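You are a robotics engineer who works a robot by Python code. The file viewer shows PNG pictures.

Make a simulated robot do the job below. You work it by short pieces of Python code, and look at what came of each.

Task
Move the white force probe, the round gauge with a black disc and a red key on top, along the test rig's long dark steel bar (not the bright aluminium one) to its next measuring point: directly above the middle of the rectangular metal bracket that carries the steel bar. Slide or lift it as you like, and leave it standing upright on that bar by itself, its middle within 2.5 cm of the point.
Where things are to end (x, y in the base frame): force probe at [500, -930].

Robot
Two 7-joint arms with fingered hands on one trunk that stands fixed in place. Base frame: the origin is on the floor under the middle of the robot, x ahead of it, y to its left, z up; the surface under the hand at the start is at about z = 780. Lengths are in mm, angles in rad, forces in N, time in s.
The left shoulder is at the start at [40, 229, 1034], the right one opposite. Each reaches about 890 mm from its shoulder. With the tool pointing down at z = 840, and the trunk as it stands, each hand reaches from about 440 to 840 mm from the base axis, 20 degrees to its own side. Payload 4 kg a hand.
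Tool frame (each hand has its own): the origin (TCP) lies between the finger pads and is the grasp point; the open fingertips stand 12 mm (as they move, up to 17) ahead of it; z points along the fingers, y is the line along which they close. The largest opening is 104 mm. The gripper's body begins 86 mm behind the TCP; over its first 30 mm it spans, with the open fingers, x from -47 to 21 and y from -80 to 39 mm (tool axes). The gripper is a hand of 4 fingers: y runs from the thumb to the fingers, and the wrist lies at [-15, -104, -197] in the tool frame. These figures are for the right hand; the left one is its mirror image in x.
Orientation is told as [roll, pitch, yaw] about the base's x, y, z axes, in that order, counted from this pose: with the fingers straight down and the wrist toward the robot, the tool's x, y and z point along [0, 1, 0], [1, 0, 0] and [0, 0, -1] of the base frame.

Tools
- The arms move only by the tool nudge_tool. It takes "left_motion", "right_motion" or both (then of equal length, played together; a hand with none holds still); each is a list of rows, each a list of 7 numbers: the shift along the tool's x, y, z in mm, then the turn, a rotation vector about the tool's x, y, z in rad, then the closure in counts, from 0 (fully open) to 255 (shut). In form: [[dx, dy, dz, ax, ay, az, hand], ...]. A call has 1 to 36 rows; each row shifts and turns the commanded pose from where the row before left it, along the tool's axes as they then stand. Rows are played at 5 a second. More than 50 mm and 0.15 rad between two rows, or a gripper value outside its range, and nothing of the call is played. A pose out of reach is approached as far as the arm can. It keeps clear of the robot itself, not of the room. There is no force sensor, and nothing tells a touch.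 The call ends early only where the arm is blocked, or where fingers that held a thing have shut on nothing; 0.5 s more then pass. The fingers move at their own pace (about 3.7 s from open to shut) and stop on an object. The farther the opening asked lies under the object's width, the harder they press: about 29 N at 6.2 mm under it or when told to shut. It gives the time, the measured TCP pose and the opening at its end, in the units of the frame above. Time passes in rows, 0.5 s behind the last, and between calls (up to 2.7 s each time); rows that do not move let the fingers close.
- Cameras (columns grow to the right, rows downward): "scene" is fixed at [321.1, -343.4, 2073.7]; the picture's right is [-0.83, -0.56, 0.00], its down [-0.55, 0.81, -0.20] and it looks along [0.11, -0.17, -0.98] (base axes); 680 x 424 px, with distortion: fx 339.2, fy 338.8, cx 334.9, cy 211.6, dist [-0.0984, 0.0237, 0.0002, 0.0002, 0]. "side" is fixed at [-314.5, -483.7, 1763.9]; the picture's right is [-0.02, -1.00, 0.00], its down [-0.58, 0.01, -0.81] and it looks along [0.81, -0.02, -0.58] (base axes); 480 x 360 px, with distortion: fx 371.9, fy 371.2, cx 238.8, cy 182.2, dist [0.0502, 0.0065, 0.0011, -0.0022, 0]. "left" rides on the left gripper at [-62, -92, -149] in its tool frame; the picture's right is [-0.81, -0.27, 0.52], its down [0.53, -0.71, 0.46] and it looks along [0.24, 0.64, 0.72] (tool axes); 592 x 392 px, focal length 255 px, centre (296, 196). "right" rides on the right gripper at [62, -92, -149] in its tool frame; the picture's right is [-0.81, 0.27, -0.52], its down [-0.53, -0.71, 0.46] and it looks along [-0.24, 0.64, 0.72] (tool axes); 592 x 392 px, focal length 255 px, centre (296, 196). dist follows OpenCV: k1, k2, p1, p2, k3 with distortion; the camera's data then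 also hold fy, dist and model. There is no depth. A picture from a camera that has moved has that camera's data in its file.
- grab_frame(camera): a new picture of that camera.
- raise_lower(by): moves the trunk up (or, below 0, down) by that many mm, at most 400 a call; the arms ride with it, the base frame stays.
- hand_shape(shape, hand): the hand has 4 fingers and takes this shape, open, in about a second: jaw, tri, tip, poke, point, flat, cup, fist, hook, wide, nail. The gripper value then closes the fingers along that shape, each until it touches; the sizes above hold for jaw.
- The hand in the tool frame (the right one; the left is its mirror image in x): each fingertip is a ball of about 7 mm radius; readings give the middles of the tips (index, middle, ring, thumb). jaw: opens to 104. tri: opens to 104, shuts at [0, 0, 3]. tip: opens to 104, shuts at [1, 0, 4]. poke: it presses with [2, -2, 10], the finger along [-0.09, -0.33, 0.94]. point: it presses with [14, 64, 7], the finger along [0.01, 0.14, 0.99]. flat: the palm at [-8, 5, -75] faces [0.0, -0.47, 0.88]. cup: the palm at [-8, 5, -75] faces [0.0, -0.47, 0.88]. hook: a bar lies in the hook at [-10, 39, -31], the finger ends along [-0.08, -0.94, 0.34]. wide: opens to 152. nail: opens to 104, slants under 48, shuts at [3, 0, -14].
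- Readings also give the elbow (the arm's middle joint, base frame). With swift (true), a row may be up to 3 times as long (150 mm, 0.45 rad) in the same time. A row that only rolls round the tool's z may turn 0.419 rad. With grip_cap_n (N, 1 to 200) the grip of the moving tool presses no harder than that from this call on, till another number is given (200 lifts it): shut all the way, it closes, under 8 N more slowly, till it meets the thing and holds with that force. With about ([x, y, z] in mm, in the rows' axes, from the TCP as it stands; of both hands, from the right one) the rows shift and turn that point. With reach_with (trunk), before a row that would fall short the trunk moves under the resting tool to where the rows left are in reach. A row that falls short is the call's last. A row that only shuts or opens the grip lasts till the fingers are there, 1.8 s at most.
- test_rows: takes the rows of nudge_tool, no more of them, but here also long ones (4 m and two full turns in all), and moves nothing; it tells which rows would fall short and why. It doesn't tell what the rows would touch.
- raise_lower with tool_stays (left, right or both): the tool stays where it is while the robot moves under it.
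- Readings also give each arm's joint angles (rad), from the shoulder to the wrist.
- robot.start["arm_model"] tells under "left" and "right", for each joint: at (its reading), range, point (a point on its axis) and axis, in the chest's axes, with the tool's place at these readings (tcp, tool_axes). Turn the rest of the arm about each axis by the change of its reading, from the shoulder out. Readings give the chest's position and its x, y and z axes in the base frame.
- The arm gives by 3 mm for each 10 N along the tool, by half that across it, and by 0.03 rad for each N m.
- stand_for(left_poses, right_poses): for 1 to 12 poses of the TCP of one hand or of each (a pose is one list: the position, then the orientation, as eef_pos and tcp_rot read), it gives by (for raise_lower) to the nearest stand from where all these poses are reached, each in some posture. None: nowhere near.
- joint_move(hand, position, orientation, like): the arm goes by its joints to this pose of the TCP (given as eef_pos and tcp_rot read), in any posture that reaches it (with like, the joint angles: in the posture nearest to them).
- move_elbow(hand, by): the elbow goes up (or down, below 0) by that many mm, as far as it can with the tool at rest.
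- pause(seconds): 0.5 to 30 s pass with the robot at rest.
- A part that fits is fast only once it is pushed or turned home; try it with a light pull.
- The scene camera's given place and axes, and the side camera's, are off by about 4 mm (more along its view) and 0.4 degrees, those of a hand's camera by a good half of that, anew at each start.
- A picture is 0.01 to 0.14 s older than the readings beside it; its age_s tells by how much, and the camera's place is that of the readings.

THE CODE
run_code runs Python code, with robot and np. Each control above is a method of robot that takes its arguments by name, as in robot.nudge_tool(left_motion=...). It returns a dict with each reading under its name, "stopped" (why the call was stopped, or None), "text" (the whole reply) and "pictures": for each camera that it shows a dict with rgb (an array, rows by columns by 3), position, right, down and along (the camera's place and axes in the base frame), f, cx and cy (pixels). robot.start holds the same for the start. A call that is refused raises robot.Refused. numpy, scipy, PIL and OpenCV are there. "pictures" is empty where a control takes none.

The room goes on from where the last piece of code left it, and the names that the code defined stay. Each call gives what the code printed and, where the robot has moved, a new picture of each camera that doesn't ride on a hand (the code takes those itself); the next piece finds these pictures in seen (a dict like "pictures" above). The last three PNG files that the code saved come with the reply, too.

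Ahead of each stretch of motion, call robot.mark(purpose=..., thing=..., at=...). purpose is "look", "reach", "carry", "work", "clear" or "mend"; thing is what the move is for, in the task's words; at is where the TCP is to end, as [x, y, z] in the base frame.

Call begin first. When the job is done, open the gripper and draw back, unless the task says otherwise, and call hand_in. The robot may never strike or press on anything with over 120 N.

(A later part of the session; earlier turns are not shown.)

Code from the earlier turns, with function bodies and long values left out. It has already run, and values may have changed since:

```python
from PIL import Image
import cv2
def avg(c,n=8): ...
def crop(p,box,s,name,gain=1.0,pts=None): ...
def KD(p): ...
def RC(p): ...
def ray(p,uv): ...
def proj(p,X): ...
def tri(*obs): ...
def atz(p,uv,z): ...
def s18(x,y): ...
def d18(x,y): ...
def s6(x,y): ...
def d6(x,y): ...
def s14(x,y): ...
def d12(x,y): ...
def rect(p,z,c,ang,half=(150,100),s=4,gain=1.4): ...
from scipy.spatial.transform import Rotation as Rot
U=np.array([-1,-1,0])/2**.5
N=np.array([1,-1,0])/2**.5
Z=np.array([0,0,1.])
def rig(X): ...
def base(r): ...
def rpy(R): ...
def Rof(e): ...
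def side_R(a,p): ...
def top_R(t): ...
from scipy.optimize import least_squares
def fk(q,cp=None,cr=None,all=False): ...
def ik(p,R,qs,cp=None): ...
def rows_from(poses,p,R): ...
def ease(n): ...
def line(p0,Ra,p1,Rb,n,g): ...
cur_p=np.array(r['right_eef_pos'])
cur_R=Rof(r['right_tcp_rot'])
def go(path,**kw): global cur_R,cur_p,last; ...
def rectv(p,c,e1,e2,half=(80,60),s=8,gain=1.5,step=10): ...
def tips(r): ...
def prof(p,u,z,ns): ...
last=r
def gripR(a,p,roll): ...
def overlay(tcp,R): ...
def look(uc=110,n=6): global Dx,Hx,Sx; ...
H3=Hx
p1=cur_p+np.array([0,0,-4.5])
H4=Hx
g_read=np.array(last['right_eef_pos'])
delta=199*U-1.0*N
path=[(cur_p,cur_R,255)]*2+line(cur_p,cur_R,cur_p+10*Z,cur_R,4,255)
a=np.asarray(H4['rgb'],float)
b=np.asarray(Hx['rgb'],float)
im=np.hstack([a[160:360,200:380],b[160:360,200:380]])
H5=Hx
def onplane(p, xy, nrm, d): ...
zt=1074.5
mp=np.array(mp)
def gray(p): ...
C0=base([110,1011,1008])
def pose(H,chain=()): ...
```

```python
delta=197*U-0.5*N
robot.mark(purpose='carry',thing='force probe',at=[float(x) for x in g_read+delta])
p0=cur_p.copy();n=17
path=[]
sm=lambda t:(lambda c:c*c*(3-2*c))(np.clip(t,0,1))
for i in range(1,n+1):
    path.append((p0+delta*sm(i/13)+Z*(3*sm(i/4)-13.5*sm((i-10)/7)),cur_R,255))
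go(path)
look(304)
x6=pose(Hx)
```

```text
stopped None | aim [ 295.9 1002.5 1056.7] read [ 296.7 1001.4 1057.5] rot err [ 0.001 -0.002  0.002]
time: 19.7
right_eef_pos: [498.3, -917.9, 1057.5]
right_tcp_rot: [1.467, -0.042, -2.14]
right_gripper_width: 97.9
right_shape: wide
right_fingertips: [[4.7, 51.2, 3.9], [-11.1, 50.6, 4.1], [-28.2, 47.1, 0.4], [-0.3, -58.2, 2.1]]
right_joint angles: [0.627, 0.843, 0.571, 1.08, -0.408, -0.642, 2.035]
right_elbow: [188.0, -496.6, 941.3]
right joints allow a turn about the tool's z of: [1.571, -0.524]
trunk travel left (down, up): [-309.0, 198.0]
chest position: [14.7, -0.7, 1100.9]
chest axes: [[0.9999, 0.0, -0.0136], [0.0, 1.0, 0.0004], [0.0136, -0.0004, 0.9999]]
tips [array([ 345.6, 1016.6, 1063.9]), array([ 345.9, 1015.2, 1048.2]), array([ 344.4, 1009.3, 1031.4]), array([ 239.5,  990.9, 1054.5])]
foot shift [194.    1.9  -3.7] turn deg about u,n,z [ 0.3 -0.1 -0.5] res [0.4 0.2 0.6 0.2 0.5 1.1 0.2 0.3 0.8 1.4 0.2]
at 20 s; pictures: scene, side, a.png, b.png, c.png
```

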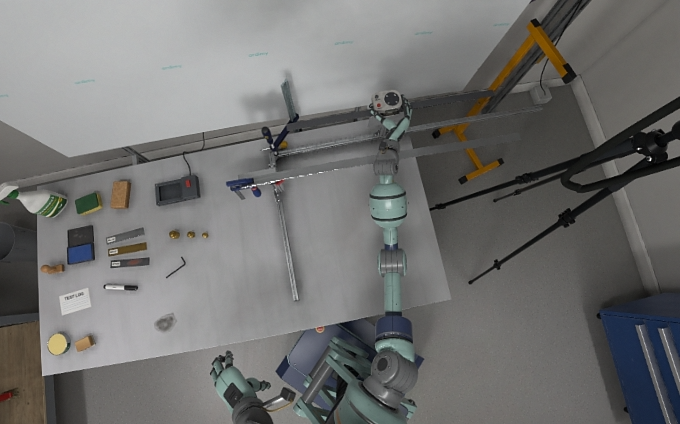

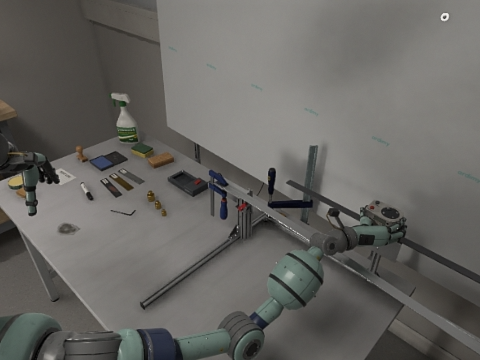

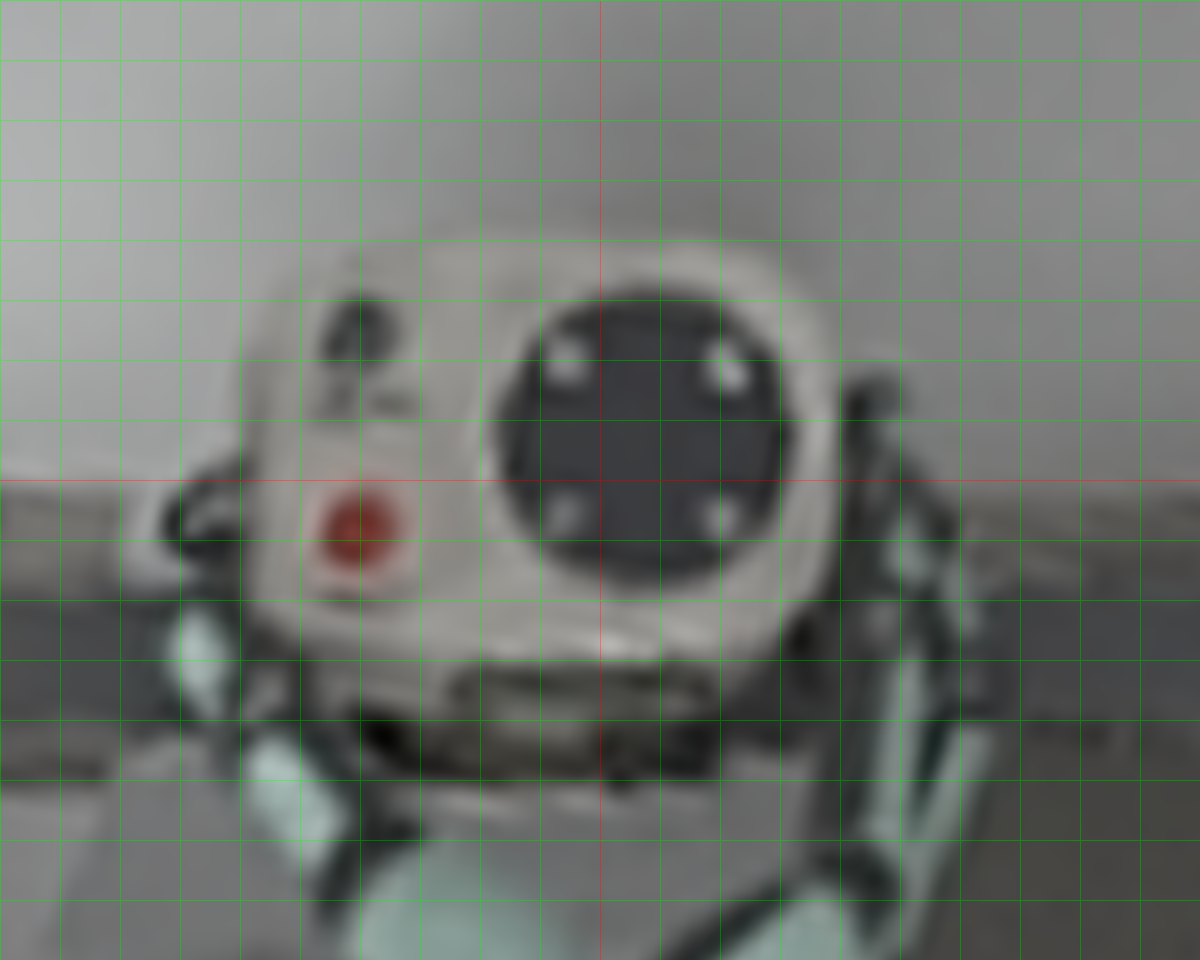

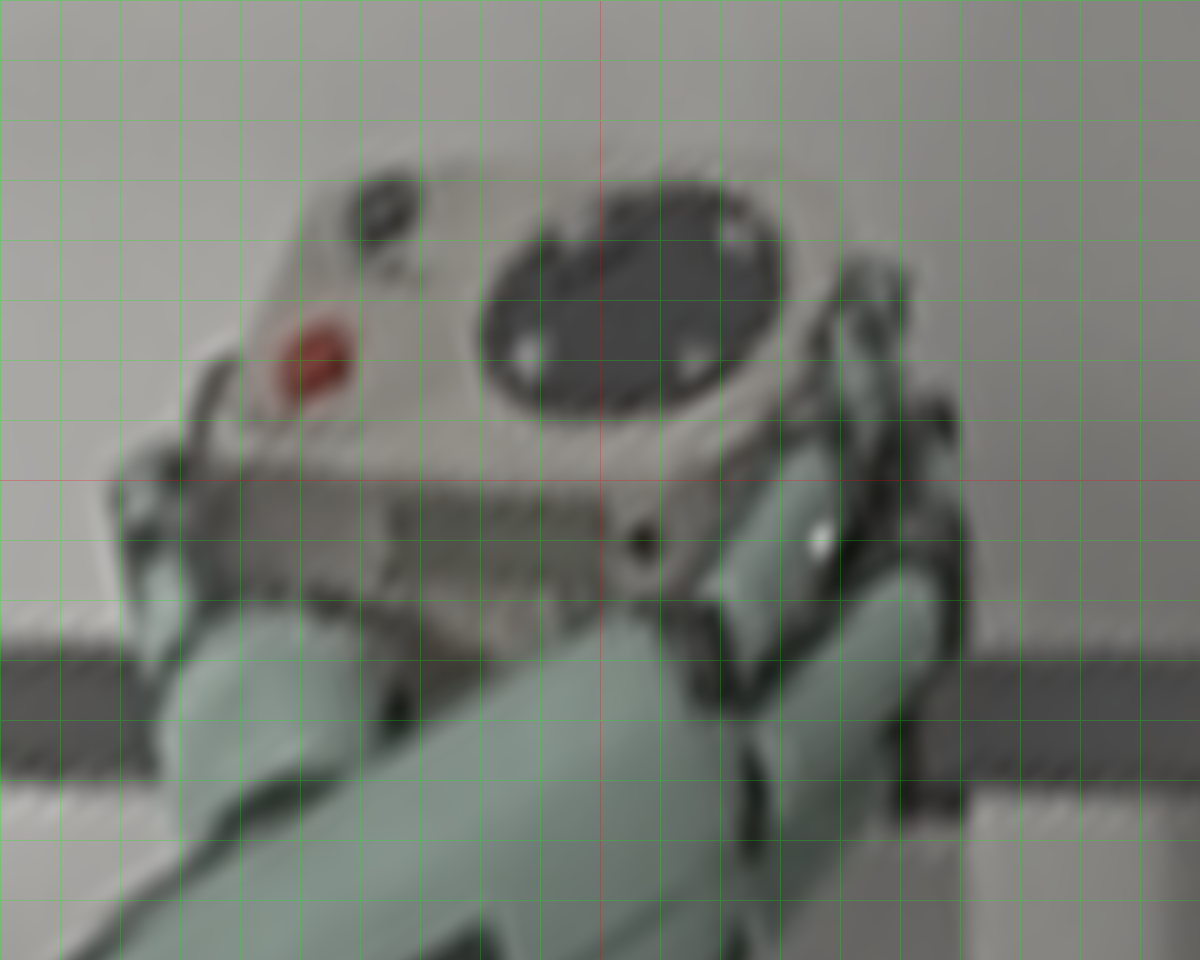

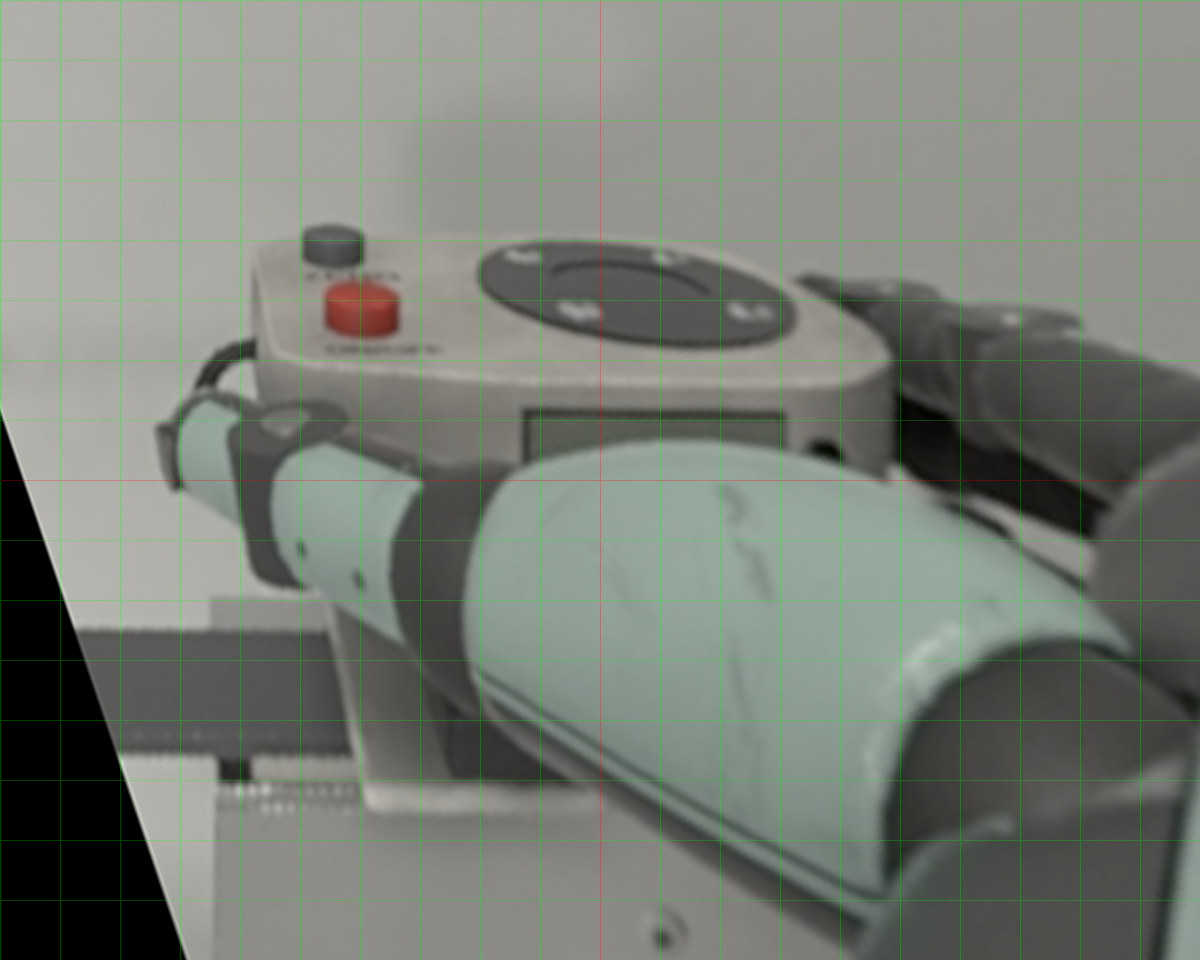

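```python
back=cur_p-140*cur_R[:,2]+20*Z
robot.mark(purpose='clear',thing='force probe',at=[float(x) for x in back])
p0=cur_p.copy()
path=[(p0,cur_R,35)]+[(p0-140*cur_R[:,2]*s+20*Z*s*s,cur_R,max(0,35-9*(i+1))) for i,s in enumerate(ease(9))]
print(robot.test_rows(right_motion=rows_from(path,cur_p,cur_R))['text'])
go(path)
look(304)
def disc(p,guess,r=12):
    uv=proj(p,guess);g=np.asarray(p['rgb'],float).mean(2)
    from scipy.ndimage import label,binary_fill_holes
    x,y=int(round(uv[0])),int(round(uv[1]));w=g[y-r:y+r+1,x-r:x+r+1]
    L,_=label(w<w[r,r]+30);m=binary_fill_holes(L==L[r,r]);yy,xx=np.nonzero(m);return (xx.mean()+x-r,yy.mean()+y-r),m.sum()
g=base([311,1013,1069]);a=disc(Sx,g);b=disc(Dx,g);print(a,b)
X,e=tri((Sx,a[0]),(Dx,b[0]));print('disc',X,rig(X),e,'middle',X-7.5*U)
```

```text
every row is in reach
right fingertips at the last pose, as now bent (base frame): [[358.0, -888.0, 1098.0], [356.0, -887.0, 1082.0], [353.0, -881.0, 1066.0], [415.0, -794.0, 1088.0]]
stopped None | aim [ 324.9  866.3 1091.3] read [ 325.4  864.4 1091.9] rot err [-0.    -0.001  0.   ]
time: 27.6
right_eef_pos: [381.1, -841.3, 1091.9]
right_tcp_rot: [1.467, -0.043, -2.142]
right_gripper_width: 152.1
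right_shape: wide
right_fingertips: [[6.0, 83.0, -14.8], [-11.7, 82.1, -13.5], [-28.5, 84.3, -16.8], [-0.1, -82.8, -14.8]]
right_joint angles: [0.188, 0.749, 0.913, 1.745, -0.136, -0.993, 1.834]
right_elbow: [103.6, -478.7, 877.1]
right joints allow a turn about the tool's z of: [3.665, -5.934]
trunk travel left (down, up): [-309.0, 198.0]
chest position: [14.4, -0.3, 1101.1]
chest axes: [[0.9999, 0.0, -0.0133], [0.0, 1.0, 0.0001], [0.0133, -0.0001, 0.9999]]
tips [array([ 409.1,  868.1, 1103. ]), array([ 409.1,  867.6, 1085.2]), array([ 413. ,  863.3, 1068.9]), array([ 247.6,  832.4, 1089.8])]
((np.float64(391.5374149659864), np.float64(98.59863945578232)), np.int64(147)) ((np.float64(389.9367088607595), np.float64(212.77848101265823)), np.int64(158))
disc [ 497.9 -936.9 1067.7] [ 310.4 1014.6 1067.7] [1.3, 1.3] middle [ 503.20330086 -931.59669914 1067.7       ]
at 28 s; pictures: scene, side, a.png, b.png, c.png
```

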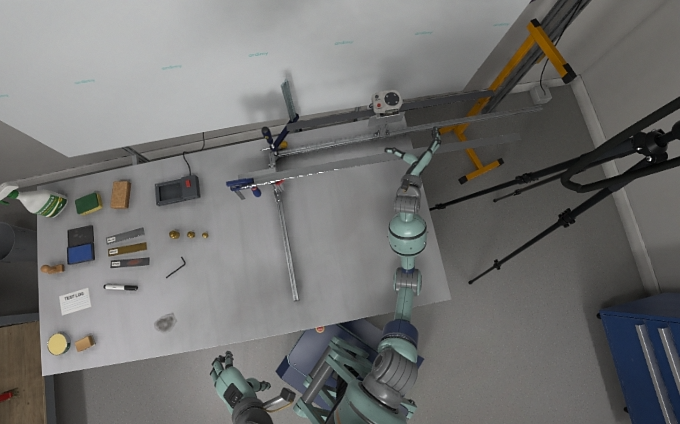

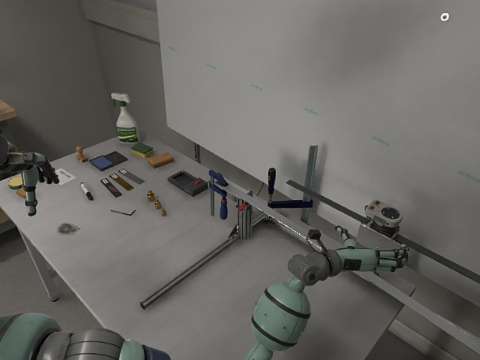

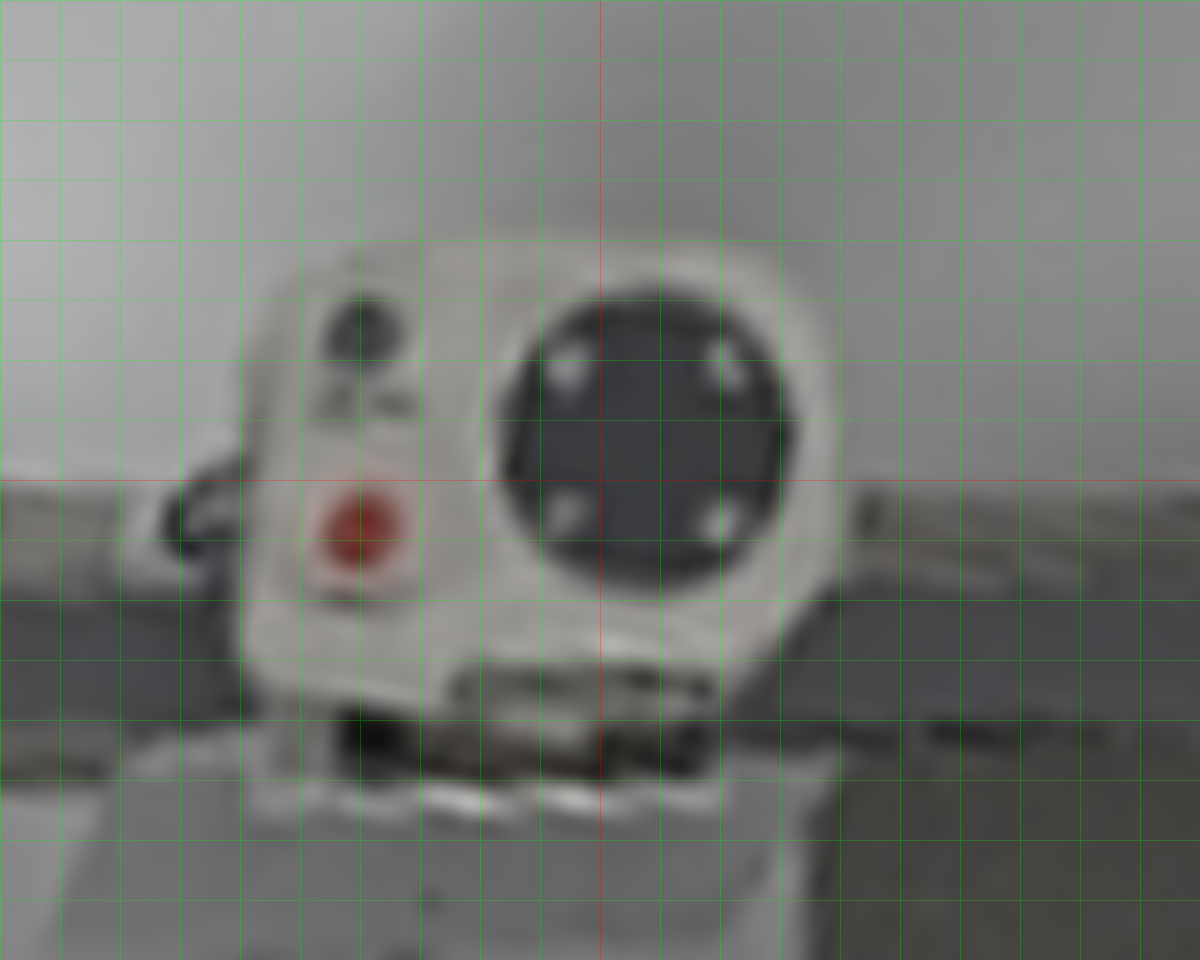

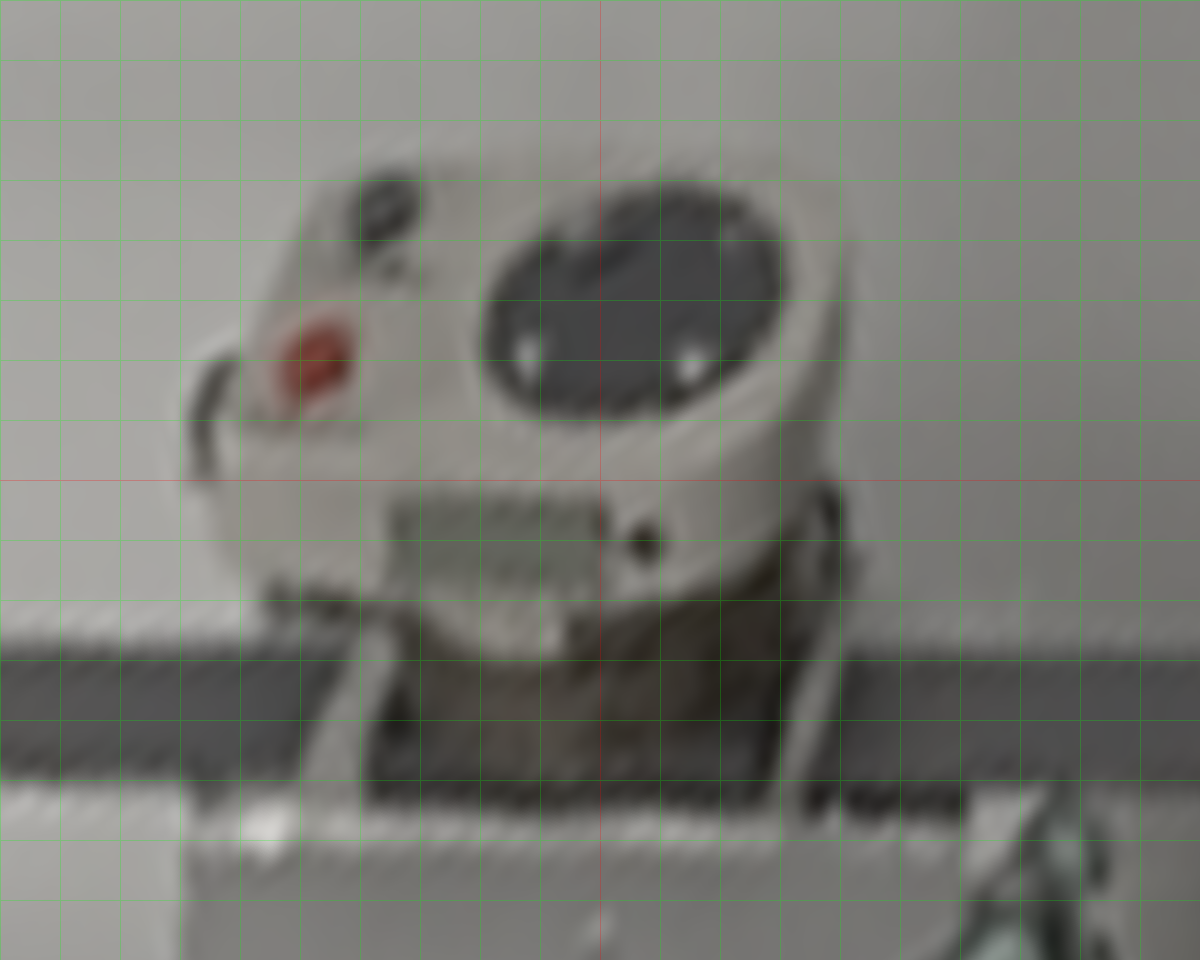

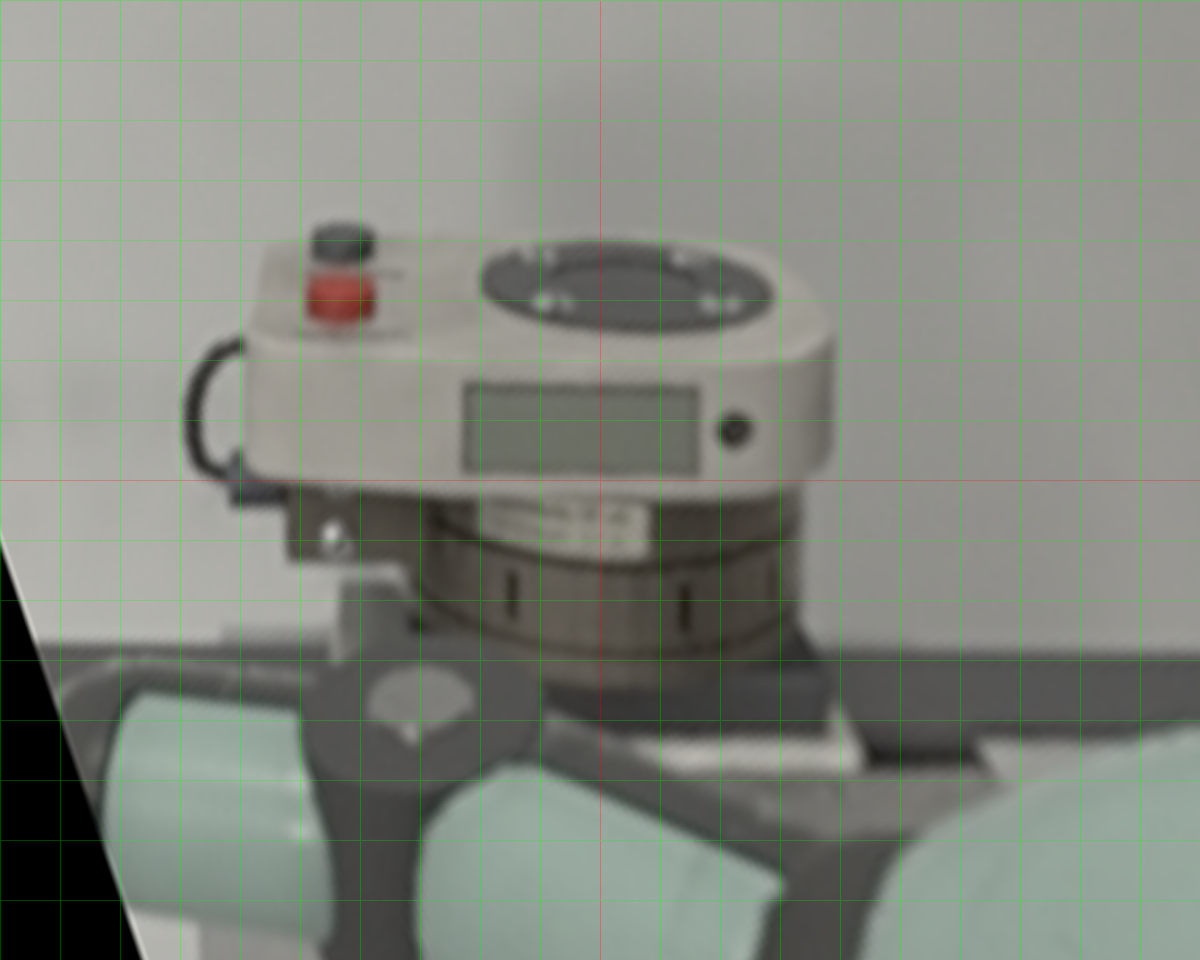

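Request:
hand_in()

```text
Handed in.
```

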